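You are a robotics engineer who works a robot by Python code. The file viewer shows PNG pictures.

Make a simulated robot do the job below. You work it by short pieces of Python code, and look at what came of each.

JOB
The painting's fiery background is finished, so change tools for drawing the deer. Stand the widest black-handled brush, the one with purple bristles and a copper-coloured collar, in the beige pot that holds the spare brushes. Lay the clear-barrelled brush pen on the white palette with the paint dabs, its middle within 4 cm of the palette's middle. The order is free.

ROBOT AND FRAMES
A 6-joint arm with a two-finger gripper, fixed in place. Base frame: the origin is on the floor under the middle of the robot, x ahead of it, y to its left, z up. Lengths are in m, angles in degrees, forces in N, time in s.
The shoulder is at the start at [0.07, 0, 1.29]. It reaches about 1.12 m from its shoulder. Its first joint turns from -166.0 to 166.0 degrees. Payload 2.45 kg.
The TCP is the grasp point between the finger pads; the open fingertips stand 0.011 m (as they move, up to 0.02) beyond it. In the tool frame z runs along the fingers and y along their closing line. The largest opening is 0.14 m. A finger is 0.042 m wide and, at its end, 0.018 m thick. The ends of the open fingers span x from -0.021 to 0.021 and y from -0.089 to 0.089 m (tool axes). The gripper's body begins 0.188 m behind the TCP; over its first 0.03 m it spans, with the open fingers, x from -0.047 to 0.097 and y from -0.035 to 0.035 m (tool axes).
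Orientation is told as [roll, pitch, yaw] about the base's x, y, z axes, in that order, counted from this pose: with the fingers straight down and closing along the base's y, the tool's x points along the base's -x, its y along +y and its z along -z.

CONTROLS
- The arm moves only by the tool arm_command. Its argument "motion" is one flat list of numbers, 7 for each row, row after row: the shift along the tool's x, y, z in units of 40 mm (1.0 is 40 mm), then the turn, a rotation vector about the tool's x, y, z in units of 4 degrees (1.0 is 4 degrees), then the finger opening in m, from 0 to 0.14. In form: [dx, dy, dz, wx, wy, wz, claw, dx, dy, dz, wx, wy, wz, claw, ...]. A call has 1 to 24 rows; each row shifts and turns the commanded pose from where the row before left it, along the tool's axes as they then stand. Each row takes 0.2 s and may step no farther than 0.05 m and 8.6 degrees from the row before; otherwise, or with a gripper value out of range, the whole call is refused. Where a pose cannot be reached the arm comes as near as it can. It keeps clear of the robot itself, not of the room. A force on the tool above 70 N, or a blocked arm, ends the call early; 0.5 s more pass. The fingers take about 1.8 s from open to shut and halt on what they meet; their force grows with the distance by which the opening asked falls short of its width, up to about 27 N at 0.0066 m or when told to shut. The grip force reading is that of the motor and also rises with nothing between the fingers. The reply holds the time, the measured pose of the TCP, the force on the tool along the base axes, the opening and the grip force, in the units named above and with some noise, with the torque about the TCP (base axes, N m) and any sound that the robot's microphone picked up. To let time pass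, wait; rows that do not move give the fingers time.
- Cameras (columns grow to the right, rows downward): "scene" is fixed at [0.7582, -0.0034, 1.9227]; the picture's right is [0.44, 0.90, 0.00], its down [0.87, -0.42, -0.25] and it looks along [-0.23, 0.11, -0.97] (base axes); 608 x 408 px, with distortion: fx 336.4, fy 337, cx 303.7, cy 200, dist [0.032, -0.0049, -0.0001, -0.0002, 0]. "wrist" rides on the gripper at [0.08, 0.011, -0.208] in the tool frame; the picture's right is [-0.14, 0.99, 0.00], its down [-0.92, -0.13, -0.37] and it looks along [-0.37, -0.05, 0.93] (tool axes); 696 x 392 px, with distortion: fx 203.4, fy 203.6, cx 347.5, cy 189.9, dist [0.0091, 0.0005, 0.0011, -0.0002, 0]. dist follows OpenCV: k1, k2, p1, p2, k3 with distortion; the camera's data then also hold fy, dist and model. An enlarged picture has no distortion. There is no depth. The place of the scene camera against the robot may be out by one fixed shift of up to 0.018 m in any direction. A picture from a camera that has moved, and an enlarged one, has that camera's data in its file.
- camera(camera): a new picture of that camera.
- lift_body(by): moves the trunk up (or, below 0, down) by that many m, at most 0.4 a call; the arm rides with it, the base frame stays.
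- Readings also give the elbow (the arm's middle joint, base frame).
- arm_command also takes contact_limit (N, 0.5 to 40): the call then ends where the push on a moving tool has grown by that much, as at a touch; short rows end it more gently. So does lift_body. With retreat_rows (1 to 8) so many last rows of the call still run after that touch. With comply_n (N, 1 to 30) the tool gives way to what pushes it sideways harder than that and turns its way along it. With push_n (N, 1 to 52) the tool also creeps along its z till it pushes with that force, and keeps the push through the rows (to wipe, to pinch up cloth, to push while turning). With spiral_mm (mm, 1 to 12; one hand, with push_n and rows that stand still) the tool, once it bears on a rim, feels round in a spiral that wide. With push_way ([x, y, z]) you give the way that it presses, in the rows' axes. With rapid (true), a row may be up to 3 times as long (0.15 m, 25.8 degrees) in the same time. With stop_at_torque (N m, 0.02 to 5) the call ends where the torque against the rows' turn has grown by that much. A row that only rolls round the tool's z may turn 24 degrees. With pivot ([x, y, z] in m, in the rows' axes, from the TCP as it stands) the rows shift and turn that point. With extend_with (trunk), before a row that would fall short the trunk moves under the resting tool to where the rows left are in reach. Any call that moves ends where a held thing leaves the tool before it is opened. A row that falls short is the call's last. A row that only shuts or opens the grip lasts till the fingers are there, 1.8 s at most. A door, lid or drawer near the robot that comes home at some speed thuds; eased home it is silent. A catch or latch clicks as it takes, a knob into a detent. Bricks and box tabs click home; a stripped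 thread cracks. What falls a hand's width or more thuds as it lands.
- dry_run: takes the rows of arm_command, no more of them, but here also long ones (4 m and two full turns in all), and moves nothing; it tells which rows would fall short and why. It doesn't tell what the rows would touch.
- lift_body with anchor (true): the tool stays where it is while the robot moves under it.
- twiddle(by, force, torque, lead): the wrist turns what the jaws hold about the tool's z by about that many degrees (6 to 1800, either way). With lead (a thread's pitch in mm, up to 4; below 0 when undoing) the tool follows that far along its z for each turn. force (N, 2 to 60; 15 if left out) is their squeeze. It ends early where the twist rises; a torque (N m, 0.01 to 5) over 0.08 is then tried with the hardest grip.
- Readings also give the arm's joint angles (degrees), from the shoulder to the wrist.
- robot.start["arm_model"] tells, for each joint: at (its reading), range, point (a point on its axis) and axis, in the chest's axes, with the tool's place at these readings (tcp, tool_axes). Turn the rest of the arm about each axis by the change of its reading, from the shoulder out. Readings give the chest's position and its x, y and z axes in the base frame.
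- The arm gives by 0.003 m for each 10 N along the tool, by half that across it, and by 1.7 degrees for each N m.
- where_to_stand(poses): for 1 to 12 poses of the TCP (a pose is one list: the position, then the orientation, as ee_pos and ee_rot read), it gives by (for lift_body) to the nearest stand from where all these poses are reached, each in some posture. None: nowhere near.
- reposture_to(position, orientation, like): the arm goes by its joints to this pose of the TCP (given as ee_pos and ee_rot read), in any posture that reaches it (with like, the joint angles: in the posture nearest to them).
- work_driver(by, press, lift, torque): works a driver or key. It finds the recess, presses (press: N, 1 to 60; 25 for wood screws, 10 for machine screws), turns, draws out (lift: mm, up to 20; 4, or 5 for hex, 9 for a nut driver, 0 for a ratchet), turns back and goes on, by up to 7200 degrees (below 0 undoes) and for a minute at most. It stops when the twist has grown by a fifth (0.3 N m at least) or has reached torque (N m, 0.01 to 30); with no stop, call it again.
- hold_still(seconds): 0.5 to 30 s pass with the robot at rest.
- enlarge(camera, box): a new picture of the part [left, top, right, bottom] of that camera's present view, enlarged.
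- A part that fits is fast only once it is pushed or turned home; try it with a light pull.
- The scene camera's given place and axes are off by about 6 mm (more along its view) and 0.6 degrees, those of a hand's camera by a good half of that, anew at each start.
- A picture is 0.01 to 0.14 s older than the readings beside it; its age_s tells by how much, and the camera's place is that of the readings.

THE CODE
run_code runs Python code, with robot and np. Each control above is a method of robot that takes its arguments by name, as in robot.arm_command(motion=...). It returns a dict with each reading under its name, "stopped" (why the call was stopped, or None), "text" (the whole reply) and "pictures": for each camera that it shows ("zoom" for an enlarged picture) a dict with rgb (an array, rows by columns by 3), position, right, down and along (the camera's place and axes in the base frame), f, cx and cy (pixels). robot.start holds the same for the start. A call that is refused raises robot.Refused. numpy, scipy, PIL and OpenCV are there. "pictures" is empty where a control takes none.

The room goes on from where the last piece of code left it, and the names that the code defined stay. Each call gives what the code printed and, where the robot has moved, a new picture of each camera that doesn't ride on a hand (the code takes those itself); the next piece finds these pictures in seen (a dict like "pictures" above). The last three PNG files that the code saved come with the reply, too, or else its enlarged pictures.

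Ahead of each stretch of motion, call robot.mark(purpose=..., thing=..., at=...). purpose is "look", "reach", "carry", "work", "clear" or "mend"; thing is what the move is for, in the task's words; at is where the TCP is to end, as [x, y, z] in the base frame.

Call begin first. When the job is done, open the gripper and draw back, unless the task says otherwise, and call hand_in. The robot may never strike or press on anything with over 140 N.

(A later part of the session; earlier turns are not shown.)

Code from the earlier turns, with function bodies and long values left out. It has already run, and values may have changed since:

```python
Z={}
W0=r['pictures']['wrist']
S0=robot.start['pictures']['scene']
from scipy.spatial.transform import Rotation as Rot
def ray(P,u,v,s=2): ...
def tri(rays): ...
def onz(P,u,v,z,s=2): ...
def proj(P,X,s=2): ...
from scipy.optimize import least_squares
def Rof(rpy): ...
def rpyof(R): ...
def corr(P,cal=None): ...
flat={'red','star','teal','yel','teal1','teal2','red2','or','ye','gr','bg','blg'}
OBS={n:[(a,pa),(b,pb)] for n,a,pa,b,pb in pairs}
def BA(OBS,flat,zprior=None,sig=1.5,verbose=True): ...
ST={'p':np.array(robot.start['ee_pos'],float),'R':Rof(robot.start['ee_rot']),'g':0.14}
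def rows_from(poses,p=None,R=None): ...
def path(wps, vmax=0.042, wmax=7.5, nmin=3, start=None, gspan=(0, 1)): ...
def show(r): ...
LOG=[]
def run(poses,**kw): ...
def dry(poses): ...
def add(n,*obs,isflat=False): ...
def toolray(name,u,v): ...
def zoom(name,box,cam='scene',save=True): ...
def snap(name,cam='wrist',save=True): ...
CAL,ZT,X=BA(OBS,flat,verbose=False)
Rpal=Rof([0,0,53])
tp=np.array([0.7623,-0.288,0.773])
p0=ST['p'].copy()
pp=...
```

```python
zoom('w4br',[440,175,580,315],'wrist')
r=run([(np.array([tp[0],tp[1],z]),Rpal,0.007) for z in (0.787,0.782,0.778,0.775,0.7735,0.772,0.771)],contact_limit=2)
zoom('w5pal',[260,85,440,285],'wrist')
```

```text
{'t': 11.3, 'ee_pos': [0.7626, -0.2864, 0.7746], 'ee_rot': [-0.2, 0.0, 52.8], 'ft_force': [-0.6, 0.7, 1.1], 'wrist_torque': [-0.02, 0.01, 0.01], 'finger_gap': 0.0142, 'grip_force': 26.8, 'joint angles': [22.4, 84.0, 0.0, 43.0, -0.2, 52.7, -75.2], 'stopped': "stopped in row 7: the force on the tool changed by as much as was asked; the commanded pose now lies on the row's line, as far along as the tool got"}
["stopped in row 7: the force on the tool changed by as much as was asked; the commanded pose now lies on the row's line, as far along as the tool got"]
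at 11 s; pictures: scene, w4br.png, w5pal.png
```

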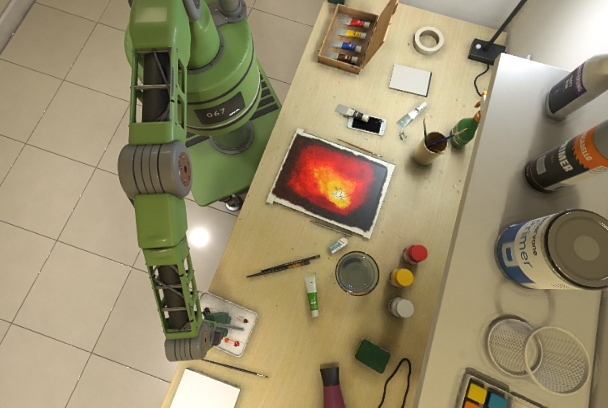

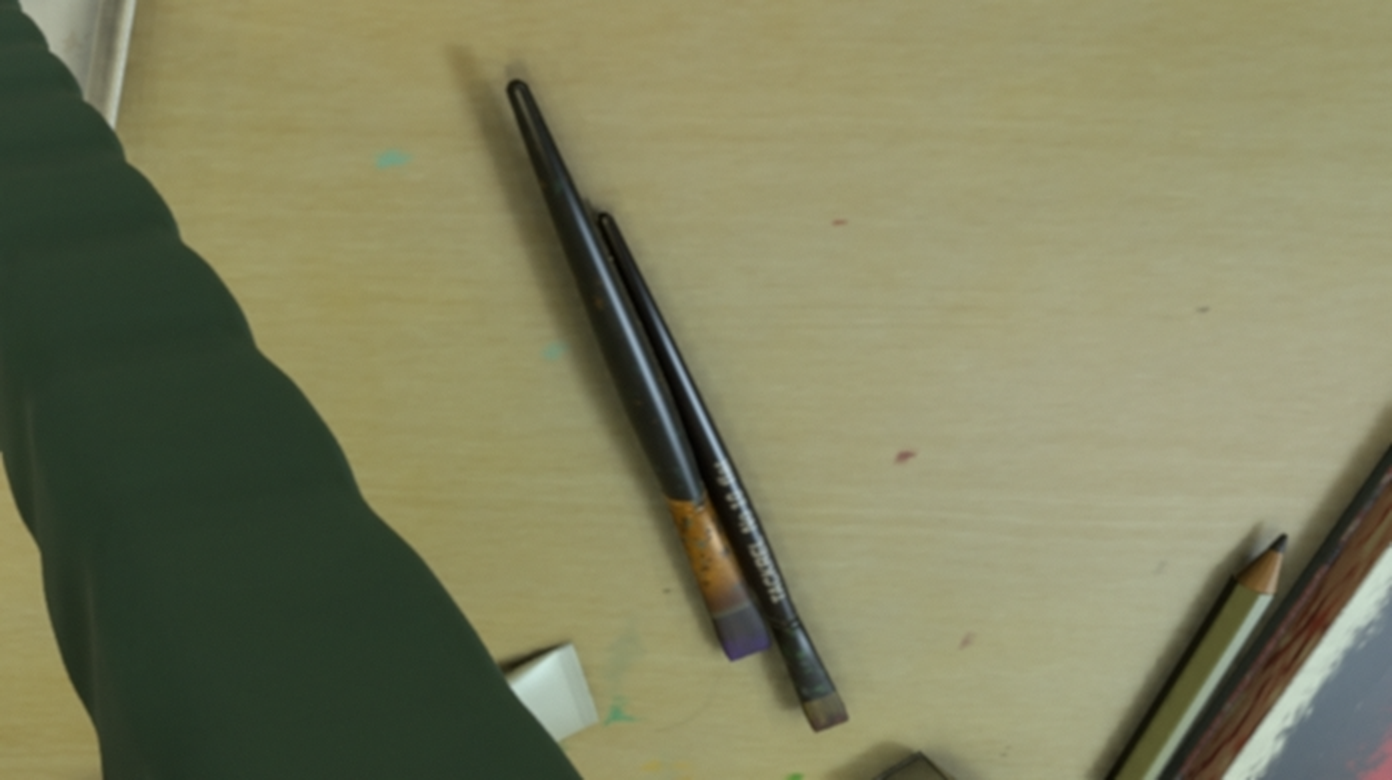

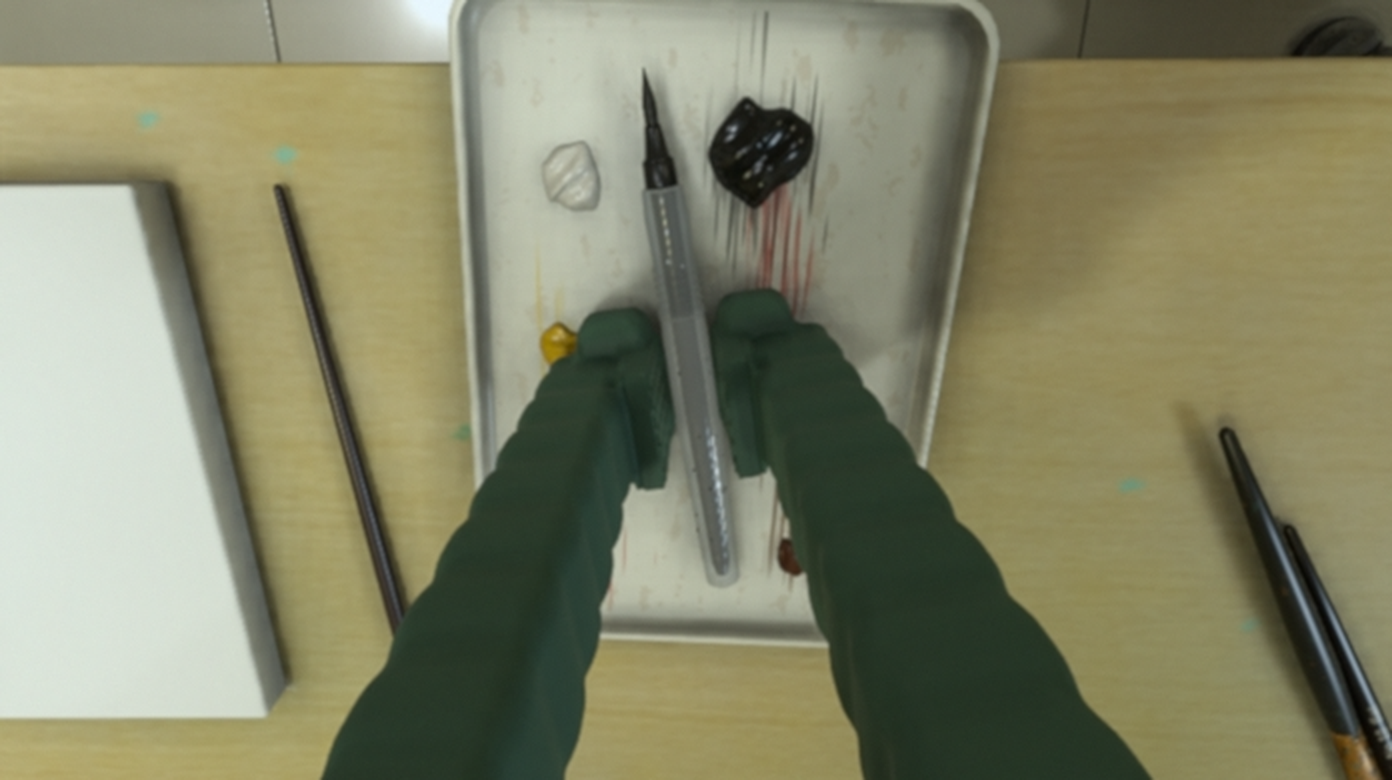

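```python
robot.mark(purpose='clear',thing='clear-barrelled brush pen',at=[0.7626,-0.2864,0.81])
ST['p']=np.array([tp[0],tp[1],0.7746]); ST['R']=Rpal
r=run([(ST['p'],ST['R'],0.024)])
zoom('w6pal',[260,85,440,285],'wrist')
add('teal1',('w4br',(392,159)),('w4pal',(1102,462)),('w5pal',(1131,486)))
add('teal2',('w4br',(554,351))); add('red2',('w4br',(839,222))); add('red3',('w4br',(905,457))); add('pink',('w4br',(967,640))); add('dot2',('w4br',(667,591)))
add('bend',('w4br',(516,82))); add('b2end',('w4br',(604,214)))
add('ptipA',('w4br',(769,647))); add('ptipB',('w4br',(731,661))); add('ntipA',('w4br',(849,719))); add('ntipB',('w4br',(815,732)))
add('tubeA',('w4br',(572,643))); add('tubeB',('w4br',(599,722)))
add('teal3',('w4pal',(312,151)),('w5pal',(285,155))); add('palline',('w4pal',(758,18)),('w5pal',(766,12)))
add('dWhite',('w4pal',(578,170)),('w5pal',(571,176))); add('thinend',('w4pal',(305,180)))
add('pfer',('br',(650,398)),('w4br',(686,499)))
add('pbri',('br',(854,353)),('w4br',(733,613)))
add('star',('w4',(1299,217)))
def BA(OBS,flat,zprior=None,sig=1.5,verbose=True,extra=None):
    names=list(OBS)
    X0=np.array([tri([ray(corr(Z[a]),*p) for a,p in OBS[n]])[0] for n in names])
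    cams=set(a for n in names for a,_ in OBS[n])
    def res(x):
        cal=x[:12]; zt=x[12]; X=x[13:].reshape(-1,3)
        Q={a:corr(Z[a],cal) for a in cams}
        r=[]
        for n,Xi in zip(names,X):
            for a,p in OBS[n]:
                s=np.hypot(sig,2*Z[a]['f']*(0.0006 if Z[a]['cam']=='scene' else 0.0015))
                r+=list((proj(Q[a],Xi)-np.array(p))/s)
            if n in flat: r.append((Xi[2]-zt)/0.0002)
        r+=list(cal[:3]/0.011)+list(cal[3:6]/np.radians(0.5))+list(cal[6:9]/0.003)+list(cal[9:12]/np.radians(0.3))
        if zprior is not None: r.append((zt-zprior[0])/zprior[1])
        if extra: r+=extra(cal)
        return np.array(r)
    s=least_squares(res,np.r_[CAL,0.749,X0.ravel()],x_scale=0.01,loss='soft_l1',f_scale=2)
    C=np.linalg.inv(s.jac.T@s.jac); sd=np.sqrt(np.diag(C))
    X=dict(zip(names,s.x[13:].reshape(-1,3)))
    print('cost',s.cost,'n',len(s.fun),'cal',s.x[:12],'zt',s.x[12],'+-',sd[12])
    if verbose:
        for i,n in enumerate(names): print(n,X[n],sd[13+3*i:16+3*i],[np.round(proj(corr(Z[a],s.x[:12]),X[n])-np.array(p),1).tolist() for a,p in OBS[n]])
    return s.x[:12],s.x[12],X
def toolray(name,u,v,cal=None):
    o,d=ray(corr(Z[name],cal),u,v); p,rpy=Z[name]['ee']; R=Rof(rpy)
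    return R.T@(o-np.array(p)),R.T@d
def extra(cal):
    out=[]
    for nm,uv in [('w3pen',(691,560)),('w4pal',(692,390)),('w5pal',(692,390))]:
        o,d=toolray(nm,*uv,cal); out.append((o+d*(0.013-o[2])/d[2])[1]/0.0005)
    return out
CAL,ZT,X=BA(OBS,flat,extra=extra); print(extra(CAL))
```

```text
{'t': 12.6, 'ee_pos': [0.7626, -0.2864, 0.7746], 'ee_rot': [-0.2, 0.0, 52.8], 'ft_force': [-0.2, -0.5, -0.2], 'wrist_torque': [0.01, -0.02, 0.02], 'finger_gap': 0.0239, 'grip_force': 0.1, 'joint angles': [22.4, 84.0, 0.0, 43.0, -0.2, 52.8, -75.2], 'stopped': None}
['mean force: [0.15, -0.04, 0.04]']
cost 36.000720864893054 n 308 cal [-0.0031  0.0158  0.0125 -0.0052  0.0097  0.0009 -0.0017 -0.0005 -0.0023 -0.0105  0.0007  0.0079] zt 0.7515147472138196 +- 0.003252215975676182
red [ 0.404  -0.0406  0.7515] [0.0008 0.0008 0.0033] [[0.6, -1.5], [0.0, 2.4], [-0.8, -0.1]]
star [ 0.4691 -0.1009  0.7514] [0.0008 0.0006 0.0033] [[0.1, 0.0], [-0.9, 2.8], [0.1, 1.5], [3.6, 0.7]]
teal [0.3607 0.0426 0.7515] [0.0007 0.0009 0.0033] [[-0.7, 0.7], [-0.3, 2.2], [-0.3, -1.3]]
yel [ 0.5058 -0.0557  0.7515] [0.0007 0.0006 0.0033] [[-0.3, -0.8], [0.5, 1.1], [-0.2, 0.1]]
pentip [0.3637 0.0206 0.7581] [0.0008 0.0008 0.0038] [[1.5, 0.1], [0.8, 1.4], [-0.4, -2.0], [-0.8, 1.4]]
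penend [ 0.4907 -0.0728  0.7576] [0.0008 0.0006 0.0035] [[-1.6, -1.4], [-1.2, 1.6], [1.2, -0.7]]
tape1 [0.4537 0.0068 0.7616] [0.0008 0.0009 0.0039] [[0.3, -0.7], [-0.5, 0.5]]
tape2 [0.4712 0.0232 0.7615] [0.0007 0.0007 0.0035] [[1.2, -1.1], [-0.6, 0.6], [-0.3, 0.2]]
teal1 [ 0.6897 -0.1554  0.7515] [0.0005 0.0004 0.0033] [[1.4, 1.1], [0.3, 1.3], [0.2, -0.5], [0.9, 1.4], [1.5, 0.6], [-2.0, -5.9]]
teal2 [ 0.6917 -0.0787  0.7515] [0.0005 0.0005 0.0033] [[0.5, 0.0], [-1.5, -0.2], [0.3, 0.4]]
red2 [ 0.6212 -0.0619  0.7515] [0.0006 0.0005 0.0033] [[0.4, 1.3], [-1.7, 1.4], [1.6, 0.3]]
bend [ 0.6591 -0.158   0.7596] [0.0006 0.0005 0.0033] [[0.3, -0.4], [-1.2, 1.2], [-1.2, -0.8], [0.1, 0.9]]
b2end [ 0.662  -0.1088  0.7549] [0.0006 0.0006 0.0034] [[0.2, 0.1], [-1.3, -0.9], [0.1, 0.5]]
or [0.4127 0.5306 0.7515] [0.0011 0.0016 0.0033] [[-1.0, 0.3], [0.9, 0.5]]
ye [0.4462 0.6077 0.7515] [0.0012 0.0017 0.0033] [[-0.9, 0.1], [0.8, 0.7]]
gr [0.5121 0.4882 0.7515] [0.0011 0.0014 0.0033] [[0.3, -0.6], [-0.4, 0.2]]
bg [0.6324 0.6226 0.7515] [0.0014 0.0016 0.0033] [[1.6, -2.2], [-2.4, 0.2]]
tape3 [0.5344 0.4837 0.7596] [0.0011 0.0018 0.0037] [[-0.2, 2.1], [0.8, -1.4]]
blg [0.4858 0.5158 0.7515] [0.0011 0.0015 0.0033] [[-0.2, -0.2], [0.1, 0.3]]
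red3 [0.6428 0.0191 0.7515] [0.0005 0.0005 0.0033] [[0.7, 0.4], [0.3, -0.0], [0.0, -0.9]]
pink [0.6606 0.0968 0.7515] [0.0004 0.0006 0.0033] [[0.1, -0.5], [0.1, -0.1], [-0.5, -0.3]]
dot [0.7058 0.1008 0.7515] [0.0006 0.0005 0.0033] [[0.0, -0.1], [-0.0, 0.1]]
dot2 [0.713  0.0166 0.7516] [0.0004 0.0005 0.0033] [[0.8, 0.2], [-0.3, -1.2], [-0.8, -0.7]]
grn [0.7245 0.1148 0.7515] [0.0006 0.0005 0.0033] [[0.1, 0.7], [-0.2, -0.7]]
ptipA [0.7031 0.0525 0.7557] [0.0005 0.0005 0.0033] [[-0.4, 3.7], [-2.0, -2.5], [0.9, 2.1]]
ptipB [0.7136 0.0502 0.7548] [0.0005 0.0005 0.0033] [[-0.1, -0.9], [-0.1, 0.1], [-0.4, 0.3]]
ntipA [0.7004 0.0927 0.7575] [0.0005 0.0005 0.0033] [[-0.3, -0.5], [-0.2, -0.1], [-0.3, 0.4]]
ntipB [0.7098 0.0909 0.7571] [0.0005 0.0005 0.0033] [[0.1, -0.0], [0.6, 0.4], [0.1, -0.7]]
tubeA [0.7429 0.0138 0.7526] [0.0005 0.0005 0.0033] [[-0.3, -1.4], [0.7, 0.5], [-0.6, -0.2]]
tubeB [0.7542 0.0477 0.7531] [0.0005 0.0005 0.0033] [[-0.5, -0.3], [0.5, 0.0], [-0.2, -0.2]]
teal3 [ 0.7976 -0.4114  0.7516] [0.0009 0.001  0.0033] [[1.4, 1.1], [1.3, 0.1], [1.6, -4.5], [-1.1, 0.7], [0.3, -2.8]]
red4 [ 0.7851 -0.1061  0.7515] [0.0008 0.0008 0.0033] [[0.2, -0.1], [-0.3, -0.0]]
palspot [ 0.7297 -0.243   0.7555] [0.0009 0.0008 0.0034] [[0.2, -0.1], [-0.4, -0.1], [0.1, 0.1]]
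palline [ 0.6789 -0.3419  0.7549] [0.0009 0.0007 0.0033] [[-0.0, 0.4], [1.6, 1.5], [1.5, -0.5], [1.0, 1.3], [-0.8, -2.9]]
dBlack [ 0.7033 -0.3182  0.7556] [0.001  0.0009 0.0034] [[-0.2, -0.3], [0.5, 2.1], [-0.7, -0.8]]
dBrown [ 0.7835 -0.2155  0.7563] [0.0009 0.0008 0.0034] [[-1.2, -0.2], [0.9, 2.2], [0.1, -1.1]]
dWhite [ 0.7451 -0.3503  0.7557] [0.0008 0.0008 0.0034] [[-1.9, -0.1], [-1.0, 2.8], [0.0, -1.6], [0.2, 2.8], [0.4, -1.6]]
dYel [ 0.7835 -0.3184  0.7563] [0.001  0.001  0.0034] [[-0.4, -0.5], [-0.2, 2.0], [0.1, -0.8]]
dOr [ 0.809  -0.2926  0.7564] [0.001  0.0009 0.0034] [[-0.7, -0.8], [-0.9, 2.2], [0.9, -1.0]]
dRed [ 0.833  -0.2678  0.7569] [0.0009 0.0009 0.0034] [[-0.7, -0.4], [0.8, 2.8], [-0.3, -1.1]]
thinend [ 0.8046 -0.4074  0.7549] [0.001  0.0011 0.0034] [[0.9, -1.9], [-0.2, 1.5], [-0.1, -0.9], [-1.1, -0.0]]
pencol [0.3875 0.0029 0.7593] [0.0007 0.0008 0.0037] [[-2.2, 2.1], [2.0, 2.4], [0.5, -2.4], [-0.9, 0.5]]
streak [0.4708 0.0711 0.7611] [0.0007 0.0008 0.0035] [[-0.8, 0.2], [0.9, -2.5], [-0.4, 1.6]]
pfer [ 0.6921 -0.0204  0.7594] [0.0006 0.0008 0.0034] [[1.4, 3.3], [1.4, -1.2]]
pbri [0.7037 0.0299 0.757 ] [0.0005 0.0008 0.0033] [[0.3, 0.7], [0.4, -0.3]]
[np.float64(-0.33148418399442725), np.float64(0.8326431365280675), np.float64(-0.24262336496420553)]
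at 13 s; pictures: scene, w6pal.png
```

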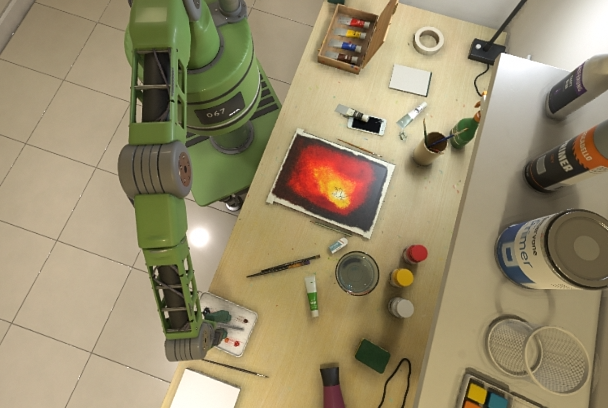

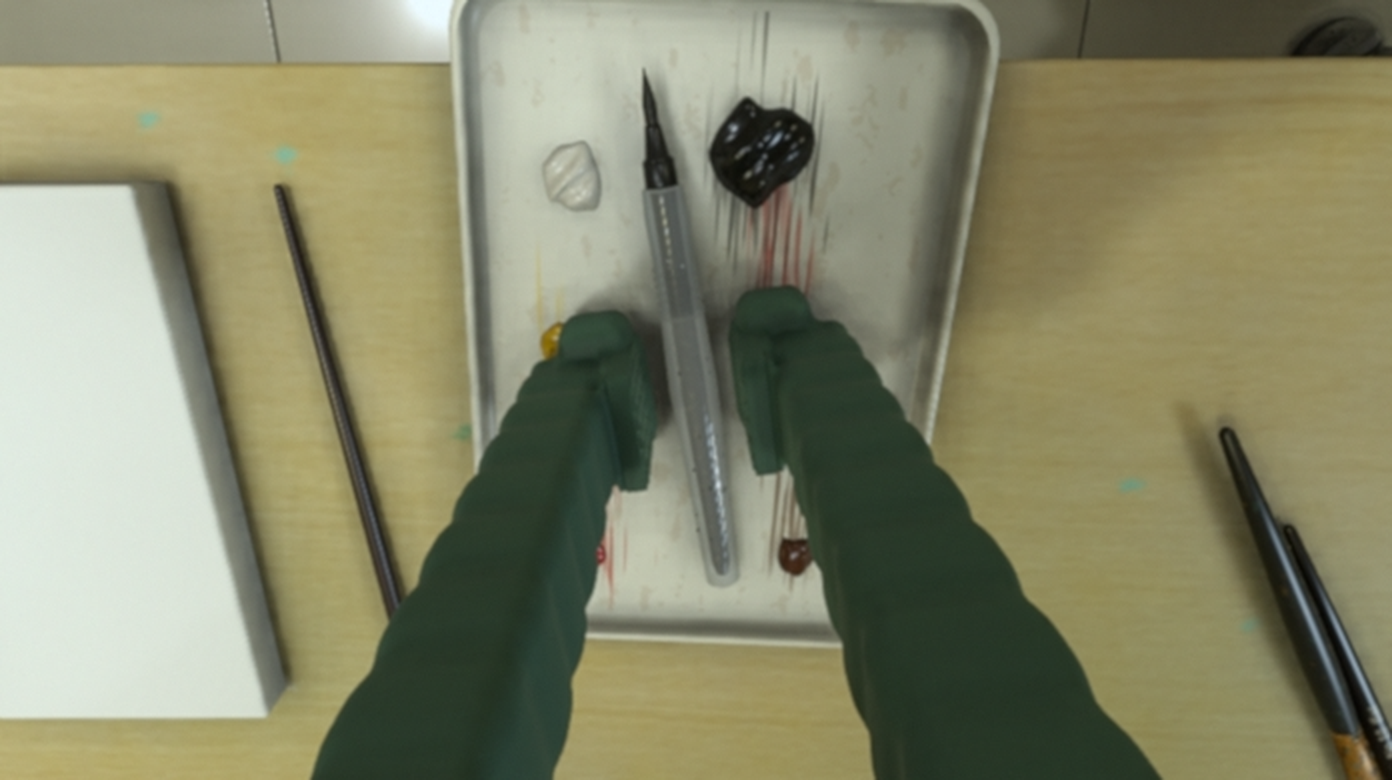

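```python
CAL,ZT,X=BA(OBS,flat,zprior=(0.7495,0.001),extra=extra,verbose=False)
P=corr(Z['pot']); Wp=corr(Z['wpot'])
rimp=[(545,304),(470,330),(430,375),(416,425),(430,490),(490,550),(570,571),(650,552),(695,495),(705,440),(670,365),(610,320)]
basep=[(293,578),(298,615),(320,658),(370,692),(445,706),(500,690)]
wbase=[(975,545),(1000,480),(1060,425),(985,585)]
def rs(x):
    cx,cy,rb,rt,h=x
    r=[np.hypot(*(onz(P,*u,ZT+h)[:2]-[cx,cy]))-rt for u in rimp]
    r+=[np.hypot(*(onz(P,*u,ZT+0.001)[:2]-[cx,cy]))-rb for u in basep]
    r+=[np.hypot(*(onz(Wp,*u,ZT+0.001)[:2]-[cx,cy]))-rb for u in wbase]
    return r
s=least_squares(rs,[0.55,0.58,0.04,0.04,0.12]); print(s.x,np.round(s.fun,4))
POT=s.x
for n,u in [('green',(446,420)),('blue',(690,388)),('red',(590,548))]:
    print(n,onz(P,*u,ZT+POT[4])-[POT[0],POT[1],0])
zoom('pot2',[405,112,465,172])
zoom('shelf',[400,0,608,200])
zoom('w6far',[500,250,696,392],'wrist')
```

```text
cost 36.18470613073268 n 309 cal [-0.0029  0.0161  0.0141 -0.0053  0.0095  0.0008 -0.0018 -0.0012 -0.0007 -0.0105  0.0007  0.0078] zt 0.7496869989896533 +- 0.0009559086737333165
[0.545  0.6    0.0408 0.0411 0.1112] [ 0.0006 -0.0008 -0.0008 -0.0002  0.0007  0.0003 -0.0004  0.0003 -0.0002  0.0006 -0.0001 -0.0001 -0.0001  0.0006  0.0016  0.0002 -0.0002 -0.     -0.0013
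  0.0002  0.0001 -0.0011]
green [-0.019  -0.0264  0.8609]
blue [0.0032 0.042  0.8609]
red [ 0.0326 -0.01    0.8609]
at 13 s; pictures: pot2.png, shelf.png, w6far.png
```

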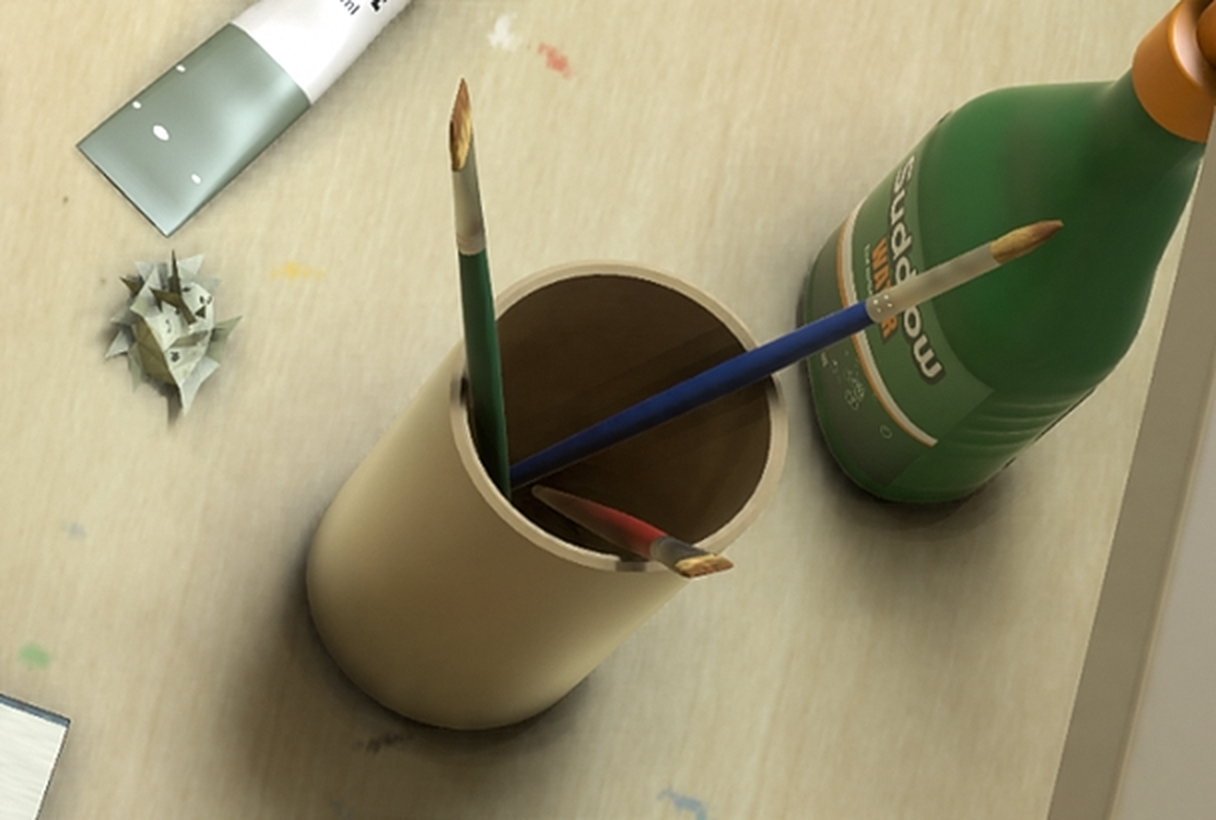

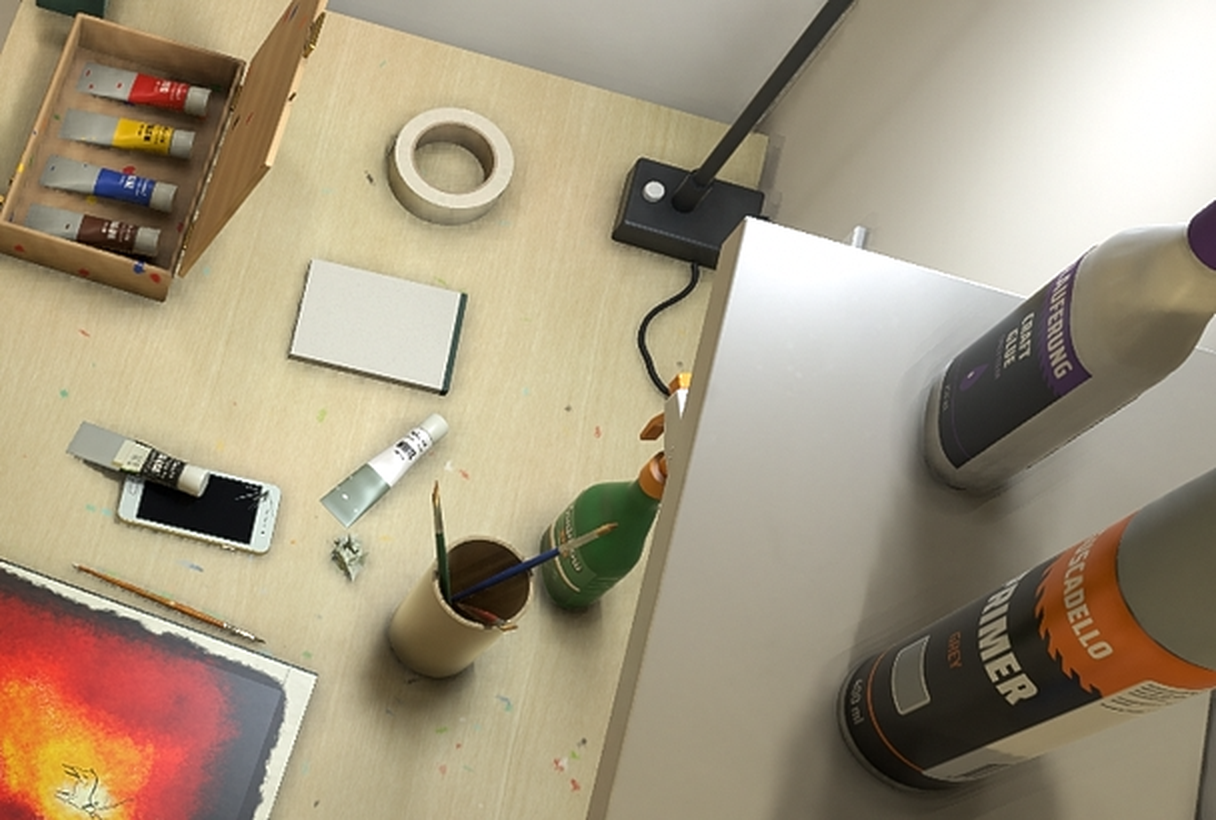

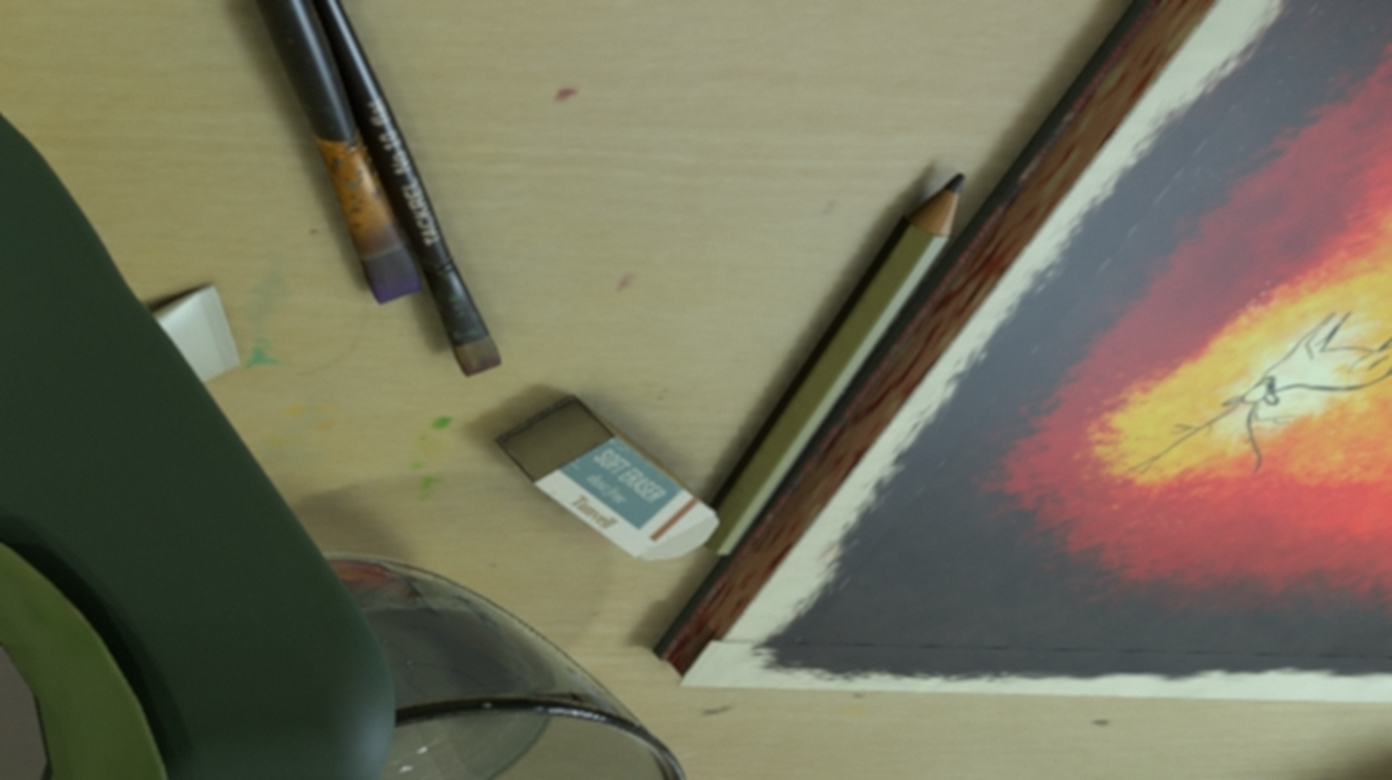

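```python
S0['cam']='scene'; Sc=corr(S0); Z['s0']=S0
e1=onz(Sc,645,5,ZT); e2=onz(Sc,323,815,ZT); print('front',e1,e2)
t=(e2-e1)/np.linalg.norm(e2-e1); nrm=np.array([-t[1],t[0],0]); print(t,nrm,e1@nrm)
Sh=corr(Z['shelf'])
c=onz(Sh,770,135,ZT); print('far corner',c,c@nrm)
W0['cam']='wrist'; Z['w0']=W0
for u in [(1390,365),(1180,505),(1060,583)]:
    c=onz(corr(W0),*u,ZT); print('far edge',c,c@nrm)
for sw in (0.95,0.97,0.99):
    o,d=ray(Sh,1200,346); q=o+d*(sw-o@nrm)/(d@nrm); print('shelf back',q)
    for u in [(748,217),(612,815)]:
        f=onz(Sh,*u,q[2]); print('  front',f,f@nrm)
print('pot s',np.r_[POT[:2],0]@nrm)
P2=corr(Z['pot2'])
# spare brushes: plane through camera containing each
for n,tip,low in [('green',(463,78),(497,480)),('blue',(1062,224),(515,476)),('red',(733,567),(535,490))]:
    print(n)
    for z in (0.755,0.80,0.861): print('  low',z,onz(P2,*low,z)[:2]-POT[:2])
    for z in (0.90,0.92,0.94,0.96): print('  tip',z,onz(P2,*tip,z)[:2]-POT[:2])
for n,u in [('glass',(714,546)),('redjar',(832,506)),('yel',(805,555)),('white',(805,617))]:
    print(n,onz(Sc,*u,0.85))
print('tube',onz(Sc,622,555,ZT),onz(Sc,630,632,ZT+0.01))
print(robot.start['arm_model'])
```

```text
front [-0.2178  0.5692  0.7497] [ 0.8941 -0.5392  0.7497]
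[ 0.7082 -0.706   0.    ] [0.706  0.7082 0.    ] 0.2493883615149176
far corner [0.2392 1.1703 0.7497] 0.9977239222804987
far edge [0.6866 0.7249 0.7497] 0.998147678628586
far edge [0.8995 0.517  0.7497] 1.0011749763042717
far edge [1.0498 0.3591 0.7497] 0.995485133416904
shelf back [0.6952 0.6483 1.3662]
  front [0.5532 0.5057 1.3662] 0.748742436543527
  front [0.7615 0.2975 1.3662] 0.7482993700514112
shelf back [0.6917 0.6801 1.3403]
  front [0.5429 0.5306 1.3403] 0.7590667341457241
  front [0.7612 0.3123 1.3403] 0.7586023666925588
shelf back [0.6883 0.7118 1.3144]
  front [0.5326 0.5554 1.3144] 0.7693910317479215
  front [0.7609 0.3271 1.3144] 0.7689053633337062
pot s 0.8096889654798917
green
  low 0.755 [-0.0206  0.023 ]
  low 0.8 [-0.0111 -0.0018]
  low 0.861 [ 0.0018 -0.0354]
  tip 0.9 [-0.0828 -0.01  ]
  tip 0.92 [-0.0767 -0.0219]
  tip 0.94 [-0.0706 -0.0339]
  tip 0.96 [-0.0645 -0.0459]
blue
  low 0.755 [-0.0195  0.028 ]
  low 0.8 [-0.01   0.003]
  low 0.861 [ 0.0028 -0.0309]
  tip 0.9 [0.0128 0.0992]
  tip 0.92 [0.017 0.085]
  tip 0.94 [0.0211 0.0709]
  tip 0.96 [0.0253 0.0567]
red
  low 0.755 [-0.0136  0.0307]
  low 0.8 [-0.0044  0.0056]
  low 0.861 [ 0.0081 -0.0284]
  tip 0.9 [ 0.053  -0.0186]
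  tip 0.92 [ 0.0564 -0.0304]
  tip 0.94 [ 0.0598 -0.0422]
  tip 0.96 [ 0.0632 -0.054 ]
glass [0.8053 0.1621 0.85  ]
redjar [0.8322 0.3559 0.85  ]
yel [0.8778 0.2806 0.85  ]
white [0.9553 0.2348 0.85  ]
tube [0.7541 0.0332 0.7497] [ 0.8676 -0.0091  0.7597]
{'at': [29.45, 16.16, 0.0, 125.97, 0.0, 37.87, -29.48], 'range': [[-164.0, 164.0], [-84.0, 118.0], [0.0, 0.0], [2.0, 147.0], [-164.0, 164.0], [-115.0, 115.0], [-172.0, 172.0]], 'point': [[0.03, 0.0, -0.175], [0.03, 0.0, 0.0], [0.0602, -0.0171, 0.1199], [0.1643, -0.0758, 0.3884], [0.2575, -0.1285, 0.316], [0.3971, -0.2073, 0.1099], [0.3971, -0.2073, 0.0399]], 'axis': [[0.0, 0.0, -1.0], [0.4917, 0.8707, 0.0], [0.0, 0.0, 0.0], [0.4917, 0.8707, 0.0], [0.5345, -0.3018, -0.7894], [0.4917, 0.8708, -0.0001], [0.0, 0.0, -1.0]], 'slides': [False, False, False, False, False, False, False], 'tcp': [0.3971, -0.2073, -0.2101], 'tool_axes': [[-1.0, -0.0005, 0.0], [-0.0005, 1.0, 0.0], [0.0, 0.0, -1.0]]}
at 13 s; pictures: none, as the robot has not moved
```

```python
AM=robot.start['arm_model']; CH=np.array(robot.start['chest position'])
def fk(q,pts=False):
    R=np.eye(3); t=np.zeros(3); P=[]
    for i in range(7):
        a=np.array(AM['axis'][i]); p=np.array(AM['point'][i]); P.append(R@p+t+CH)
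        if np.linalg.norm(a)==0: continue
        Ri=Rot.from_rotvec(a/np.linalg.norm(a)*np.radians(q[i]-AM['at'][i])).as_matrix()
        t=t+R@(p-Ri@p); R=R@Ri
    out=(R@np.array(AM['tcp'])+t+CH, R@np.array(AM['tool_axes']).T)
    return out+(np.array(P),) if pts else out
def ik(p,R,q0):
    idx=[0,1,3,4,5,6]
    def f(x):
        q=np.zeros(7); q[idx]=x; a,B=fk(q)
        return np.r_[(a-p)*10,Rot.from_matrix(B.T@R).as_rotvec()]
    s=least_squares(f,np.array(q0,float)[idx]); q=np.zeros(7); q[idx]=s.x; return q,s.cost
qn=np.array(LOG[-1]['joint angles']); print(fk(qn)[0],rpyof(fk(qn)[1]),LOG[-1]['chest position'])
def Rh(head,el):
    # el=0: fingers down; el>0: fingers swing up toward heading
    return Rof([0,-el,head])
print(Rh(90,90)[:,2],Rh(90,90)[:,0])
for head in (90,75):
  for th in (0,15,25):
    q=qn.copy(); print('head',head,'theta',th)
    for p,R in [([0.68,-0.14,0.8],Rh(77,0)),([0.60,0.0,0.77],Rh(90,-th)),([0.58,0.2,0.95],Rh(90,30-th)),([0.56,0.4,1.03],Rh(head,60-th)),([0.545,0.59,1.04],Rh(head,90-th)),([0.545,0.59,0.905],Rh(head,90-th)),([0.545,0.59,0.905],Rh(head,75-th))]:
        q,c=ik(np.array(p),R,q); PP=fk(q,True)[2]; print('  ',np.round(q),round(c,6),'wrist',PP[5],'s',round(PP[5]@nrm,3),'elbow',PP[3])
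```

```text
[ 0.7627 -0.2863  0.7751] [-0.2341  0.1039 52.9175] [0.0398, 0.0003, 1.2905]
[ 0.  1. -0.] [ 0. -0. -1.]
head 90 theta 0
   [ 13.  65.   0.  84.  -0.  31. -90.] 0.0 wrist [ 0.68 -0.14  1.12] s 0.381 elbow [ 0.4541 -0.088   1.4288]
   [  0.  62.   0. 102.  -0.  16. -90.] 0.0 wrist [0.6  0.   1.09] s 0.424 elbow [0.4567 0.0001 1.4485]
   [  -4.   44.    0.  112.   57.   36. -136.] 0.0 wrist [0.58   0.04   1.2271] s 0.438 elbow [0.3872 0.0251 1.5613]
   [ -14.   48.    0.  112.   92.   57. -157.] 0.0 wrist [0.56   0.1229 1.19  ] s 0.482 elbow [0.3968 0.0821 1.5375]
   [ -30.   69.    0.   95.  119.   82. -166.] 0.0 wrist [0.545 0.27  1.04 ] s 0.576 elbow [0.4208 0.1996 1.3987]
   [ -30.   87.    0.   79.  119.   83. -168.] 0.0 wrist [0.545 0.27  0.905] s 0.576 elbow [0.4327 0.2064 1.2689]
   [ -31.   77.    0.   88.  116.   68. -166.] 0.0 wrist [0.545  0.2809 0.9878] s 0.584 elbow [0.4261 0.2108 1.3484]
head 90 theta 15
   [ 13.  65.   0.  84.  -0.  31. -90.] 0.0 wrist [ 0.68 -0.14  1.12] s 0.381 elbow [ 0.4541 -0.088   1.4288]
   [ -9.  64.   0. 100. -40.  24. -43.] 0.0 wrist [0.6    0.0828 1.0791] s 0.482 elbow [0.4566 0.0605 1.4368]
   [ -13.   41.    0.  110.   31.   29. -105.] 0.0 wrist [0.58   0.1172 1.2591] s 0.492 elbow [0.3664 0.0683 1.5769]
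   [ -19.   41.    0.  111.   80.   43. -139.] 0.0 wrist [0.56   0.1737 1.2563] s 0.518 elbow [0.3569 0.1019 1.5767]
   [ -31.   59.    0.  100.  114.   65. -160.] 0.0 wrist [0.545  0.2809 1.1228] s 0.584 elbow [0.3956 0.1928 1.4677]
   [ -31.   77.    0.   88.  116.   68. -166.] 0.0 wrist [0.545  0.2809 0.9878] s 0.584 elbow [0.4261 0.2108 1.3484]
   [ -33.   68.    0.   92.  111.   51. -158.] 0.0 wrist [0.545  0.3129 1.065 ] s 0.606 elbow [0.4038 0.2201 1.4121]
head 90 theta 25
   [ 13.  65.   0.  84.  -0.  31. -90.] 0.0 wrist [ 0.68 -0.14  1.12] s 0.381 elbow [ 0.4541 -0.088   1.4288]
   [-14.  67.   0.  96. -49.  33. -31.] 0.0 wrist [0.6    0.1352 1.06  ] s 0.519 elbow [0.456  0.0986 1.4163]
   [-19.  41.   0. 107.  10.  30. -80.] 0.0 wrist [0.58   0.1721 1.2688] s 0.531 elbow [0.3588 0.0976 1.5763]
   [ -24.   39.    0.  108.   64.   36. -121.] 0.0 wrist [0.56   0.2165 1.2921] s 0.549 elbow [0.3359 0.1177 1.5906]
   [ -32.   54.    0.  101.  108.   54. -153.] 0.0 wrist [0.545  0.3    1.1752] s 0.597 elbow [0.3737 0.192  1.5039]
   [ -32.   70.    0.   92.  113.   57. -162.] 0.0 wrist [0.545  0.3    1.0402] s 0.597 elbow [0.4124 0.2165 1.3931]
   [ -36.   63.    0.   92.  103.   39. -148.] 0.0 wrist [0.545  0.3449 1.1107] s 0.629 elbow [0.385  0.2289 1.4423]
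head 75 theta 0
   [ 13.  65.   0.  84.  -0.  31. -90.] 0.0 wrist [ 0.68 -0.14  1.12] s 0.381 elbow [ 0.4541 -0.088   1.4288]
   [  0.  62.   0. 102.  -0.  16. -90.] 0.0 wrist [0.6  0.   1.09] s 0.424 elbow [0.4567 0.0001 1.4485]
   [  -4.   44.    0.  112.   57.   36. -136.] 0.0 wrist [0.58   0.04   1.2271] s 0.438 elbow [0.3872 0.0251 1.5613]
   [ -18.   45.    0.  123.  116.   54. -168.] 0.0 wrist [0.4883 0.1323 1.19  ] s 0.438 elbow [0.3762 0.097  1.5577]
   [ -36.   67.    0.  106.  140.   85. -176.] 0.0 wrist [0.4622 0.2809 1.04  ] s 0.525 elbow [0.3938 0.2321 1.4168]
   [ -36.   85.    0.   91.  141.   87. -178.] 0.0 wrist [0.4622 0.2809 0.905 ] s 0.525 elbow [0.4096 0.2434 1.2856]
   [ -36.   74.    0.  100.  140.   70. -176.] 0.0 wrist [0.465  0.2914 0.9878] s 0.535 elbow [0.4007 0.2442 1.3656]
head 75 theta 15
   [ 13.  65.   0.  84.  -0.  31. -90.] 0.0 wrist [ 0.68 -0.14  1.12] s 0.381 elbow [ 0.4541 -0.088   1.4288]
   [ -9.  64.   0. 100. -40.  24. -43.] 0.0 wrist [0.6    0.0828 1.0791] s 0.482 elbow [0.4566 0.0605 1.4368]
   [ -13.   41.    0.  110.   31.   29. -105.] 0.0 wrist [0.58   0.1172 1.2591] s 0.492 elbow [0.3664 0.0683 1.5769]
   [ -23.   38.    0.  120.  103.   35. -148.] 0.0 wrist [0.5014 0.1814 1.2563] s 0.483 elbow [0.3326 0.1106 1.5961]
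   [ -36.   56.    0.  111.  138.   65. -171.] 0.0 wrist [0.465  0.2914 1.1228] s 0.535 elbow [0.3659 0.2185 1.4888]
   [ -36.   74.    0.  100.  140.   70. -176.] 0.0 wrist [0.465  0.2914 0.9878] s 0.535 elbow [0.4007 0.2442 1.3656]
   [ -39.   65.    0.  103.  138.   50. -170.] 0.0 wrist [0.4733 0.3223 1.065 ] s 0.562 elbow [0.3773 0.2459 1.4311]
head 75 theta 25
   [ 13.  65.   0.  84.  -0.  31. -90.] 0.0 wrist [ 0.68 -0.14  1.12] s 0.381 elbow [ 0.4541 -0.088   1.4288]
   [-14.  67.   0.  96. -49.  33. -31.] 0.0 wrist [0.6    0.1352 1.06  ] s 0.519 elbow [0.456  0.0986 1.4163]
   [-19.  41.   0. 107.  10.  30. -80.] 0.0 wrist [0.58   0.1721 1.2688] s 0.531 elbow [0.3588 0.0976 1.5763]
   [ -27.   35.    0.  115.   81.   26. -123.] 0.0 wrist [0.5125 0.2227 1.2921] s 0.52 elbow [0.3133 0.1227 1.6073]
   [ -38.   50.    0.  111.  135.   51. -166.] 0.0 wrist [0.4699 0.3099 1.1752] s 0.551 elbow [0.3427 0.2115 1.5262]
   [ -38.   68.    0.  102.  139.   57. -173.] 0.0 wrist [0.4699 0.3099 1.0402] s 0.551 elbow [0.3861 0.2451 1.4115]
   [ -41.   60.    0.  101.  132.   36. -162.] 0.0 wrist [0.4816 0.3532 1.1107] s 0.59 elbow [0.3592 0.2485 1.4616]
at 13 s; pictures: none, as the robot has not moved
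```

```python
btip=(X['ptipA']+X['ptipB'])/2; bend=X['bend']; print(bend,btip,X['pfer'],X['b2end'])
b=(btip-bend); b[2]=0; LB=np.linalg.norm(b); b/=LB; hb=np.degrees(np.arctan2(b[1],b[0])); print(LB,hb,(X['b2end']-bend)@b,np.cross(b,X['b2end']-bend)[2])
g1=bend+0.021*b; Rb=Rof([0,0,hb])
p0=ST['p'].copy()
pp=path([(p0+[0,0,0.028],Rpal,0.024),([0.715,-0.215,0.822],Rof([0,0,66]),0.024),([g1[0]+0.002,g1[1]-0.003,0.802],Rb,0.024),([g1[0],g1[1],0.786],Rb,0.024)],vmax=0.035)
print(len(pp)); dry(pp)
r=run(pp[:2]) if False else None
robot.mark(purpose='reach',thing='widest black-handled brush (free handle end)',at=[float(g1[0]),float(g1[1]),0.7705])
r=run(pp)
snap('w7'); zoom('w7br',[290,130,410,270],'wrist')
```

```text
[ 0.6591 -0.1581  0.7578] [0.7083 0.0514 0.7535] [ 0.6921 -0.0204  0.7576] [ 0.662  -0.1089  0.7531]
0.2151401804173485 76.772526780121 0.04857240537760357 0.00848028121905609
10
every row is in reach
{'t': 15.1, 'ee_pos': [0.6644, -0.1379, 0.7868], 'ee_rot': [0.2, 0.0, 76.7], 'ft_force': [0.7, -0.4, 0.4], 'wrist_torque': [0.02, -0.02, 0.0], 'finger_gap': 0.0239, 'grip_force': 0.1, 'joint angles': [13.0, 65.5, 0.0, 86.5, 0.0, 28.2, -89.8], 'stopped': None}
at 15 s; pictures: scene, w7.png, w7br.png
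```

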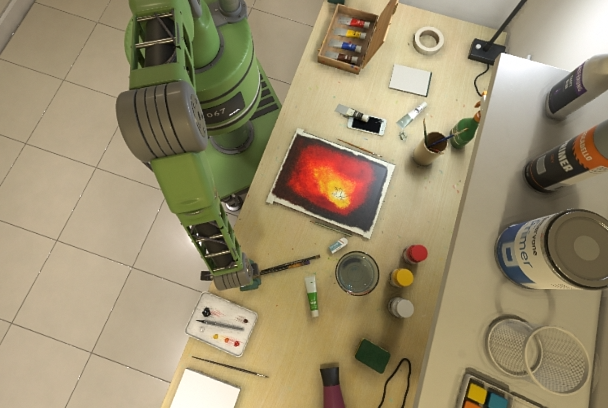

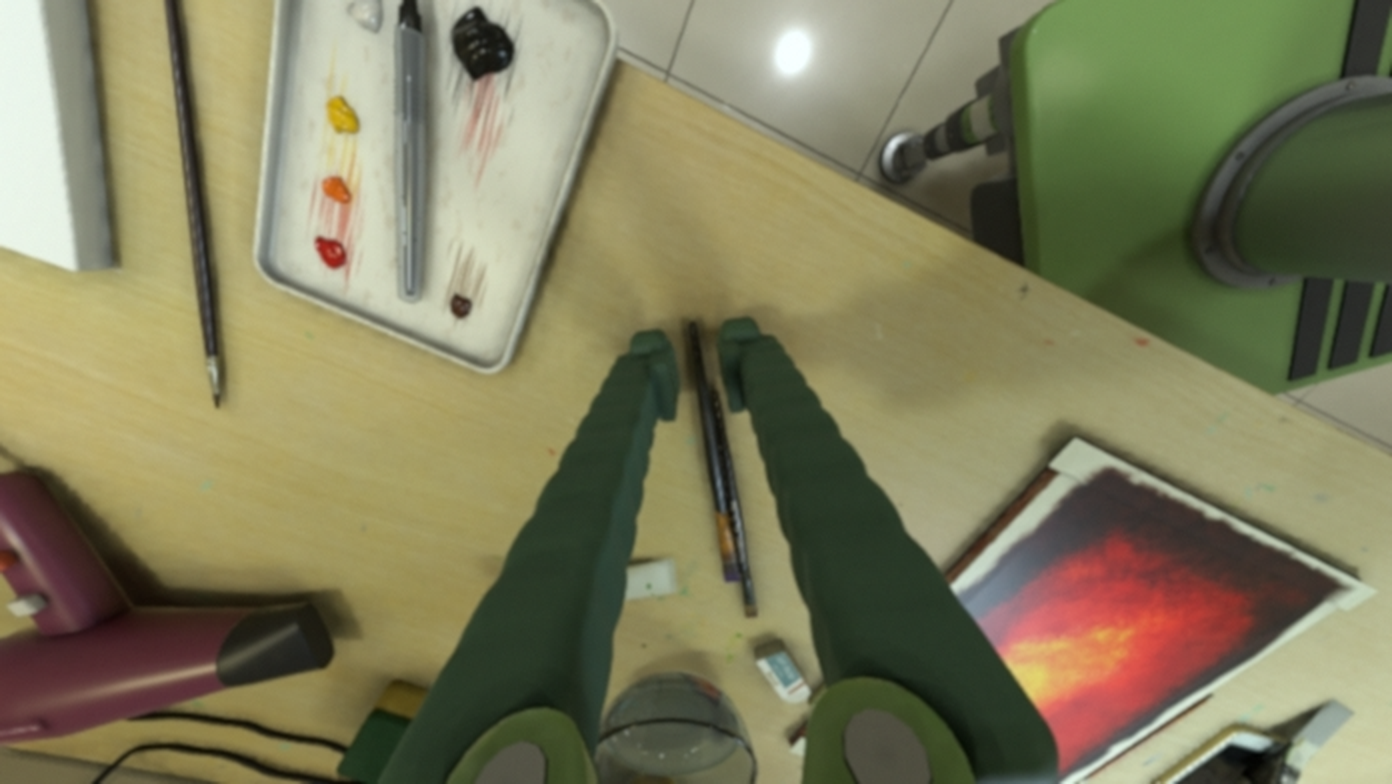

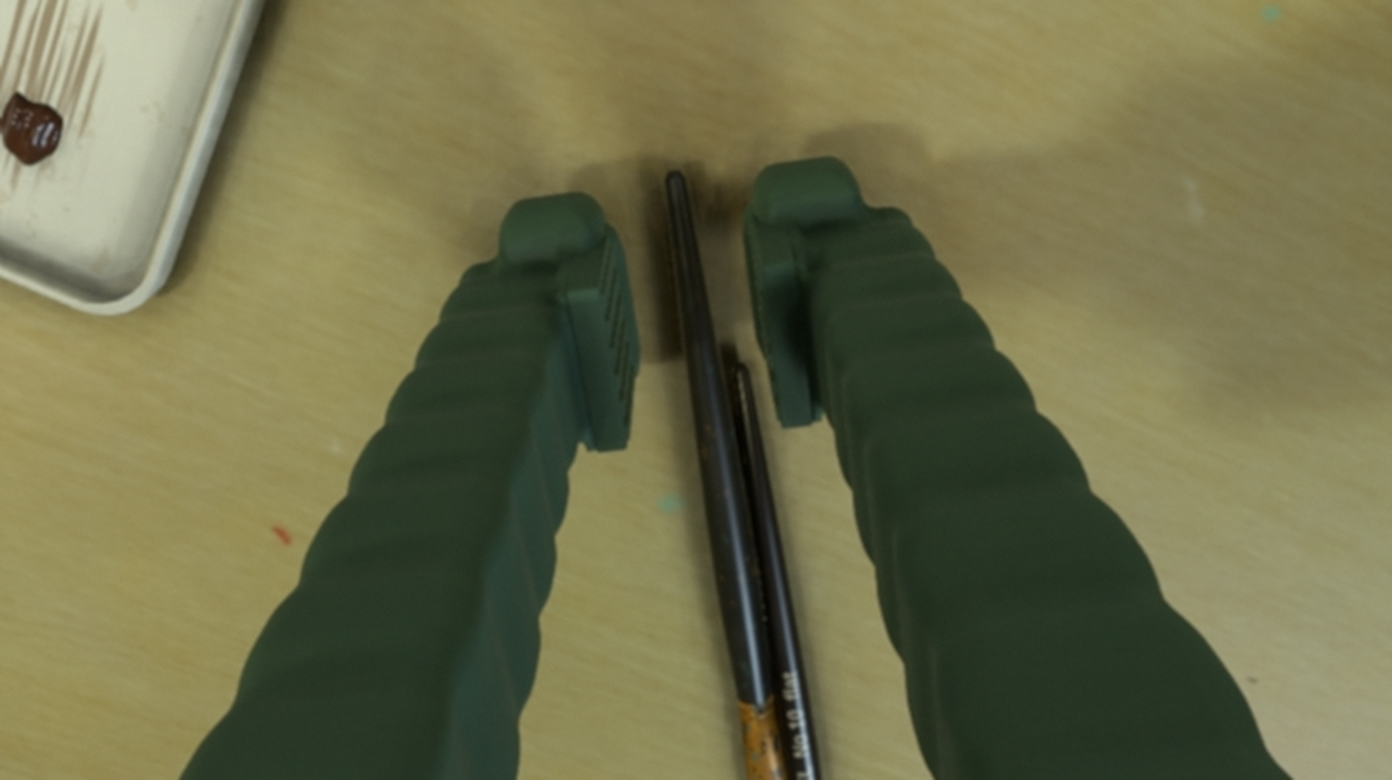

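```python
def intool(name,uv,z):
    x=onz(corr(Z[name]),*uv,z); p,rpy=Z[name]['ee']; return x, Rof(rpy).T@(x-np.array(p))
print(intool('w7br',(675,172),0.7578)); print(intool('w7br',(741,364),0.7535)); print(intool('w7br',(757,706),0.7576)); print(intool('w7br',(703,340),0.757))
zoom('w7far',[300,300,696,392],'wrist')
```

```text
(array([ 0.6591, -0.1596,  0.7578]), array([0.0223, 0.0001, 0.029 ]))
(array([ 0.662 , -0.1107,  0.7535]), array([-0.0259,  0.0085,  0.0333]))
(array([ 0.6915, -0.0199,  0.7576]), array([-0.1211,  0.0007,  0.0292]))
(array([ 0.6675, -0.121 ,  0.757 ]), array([-0.0172,  0.0007,  0.0298]))
at 15 s; pictures: w7far.png
```

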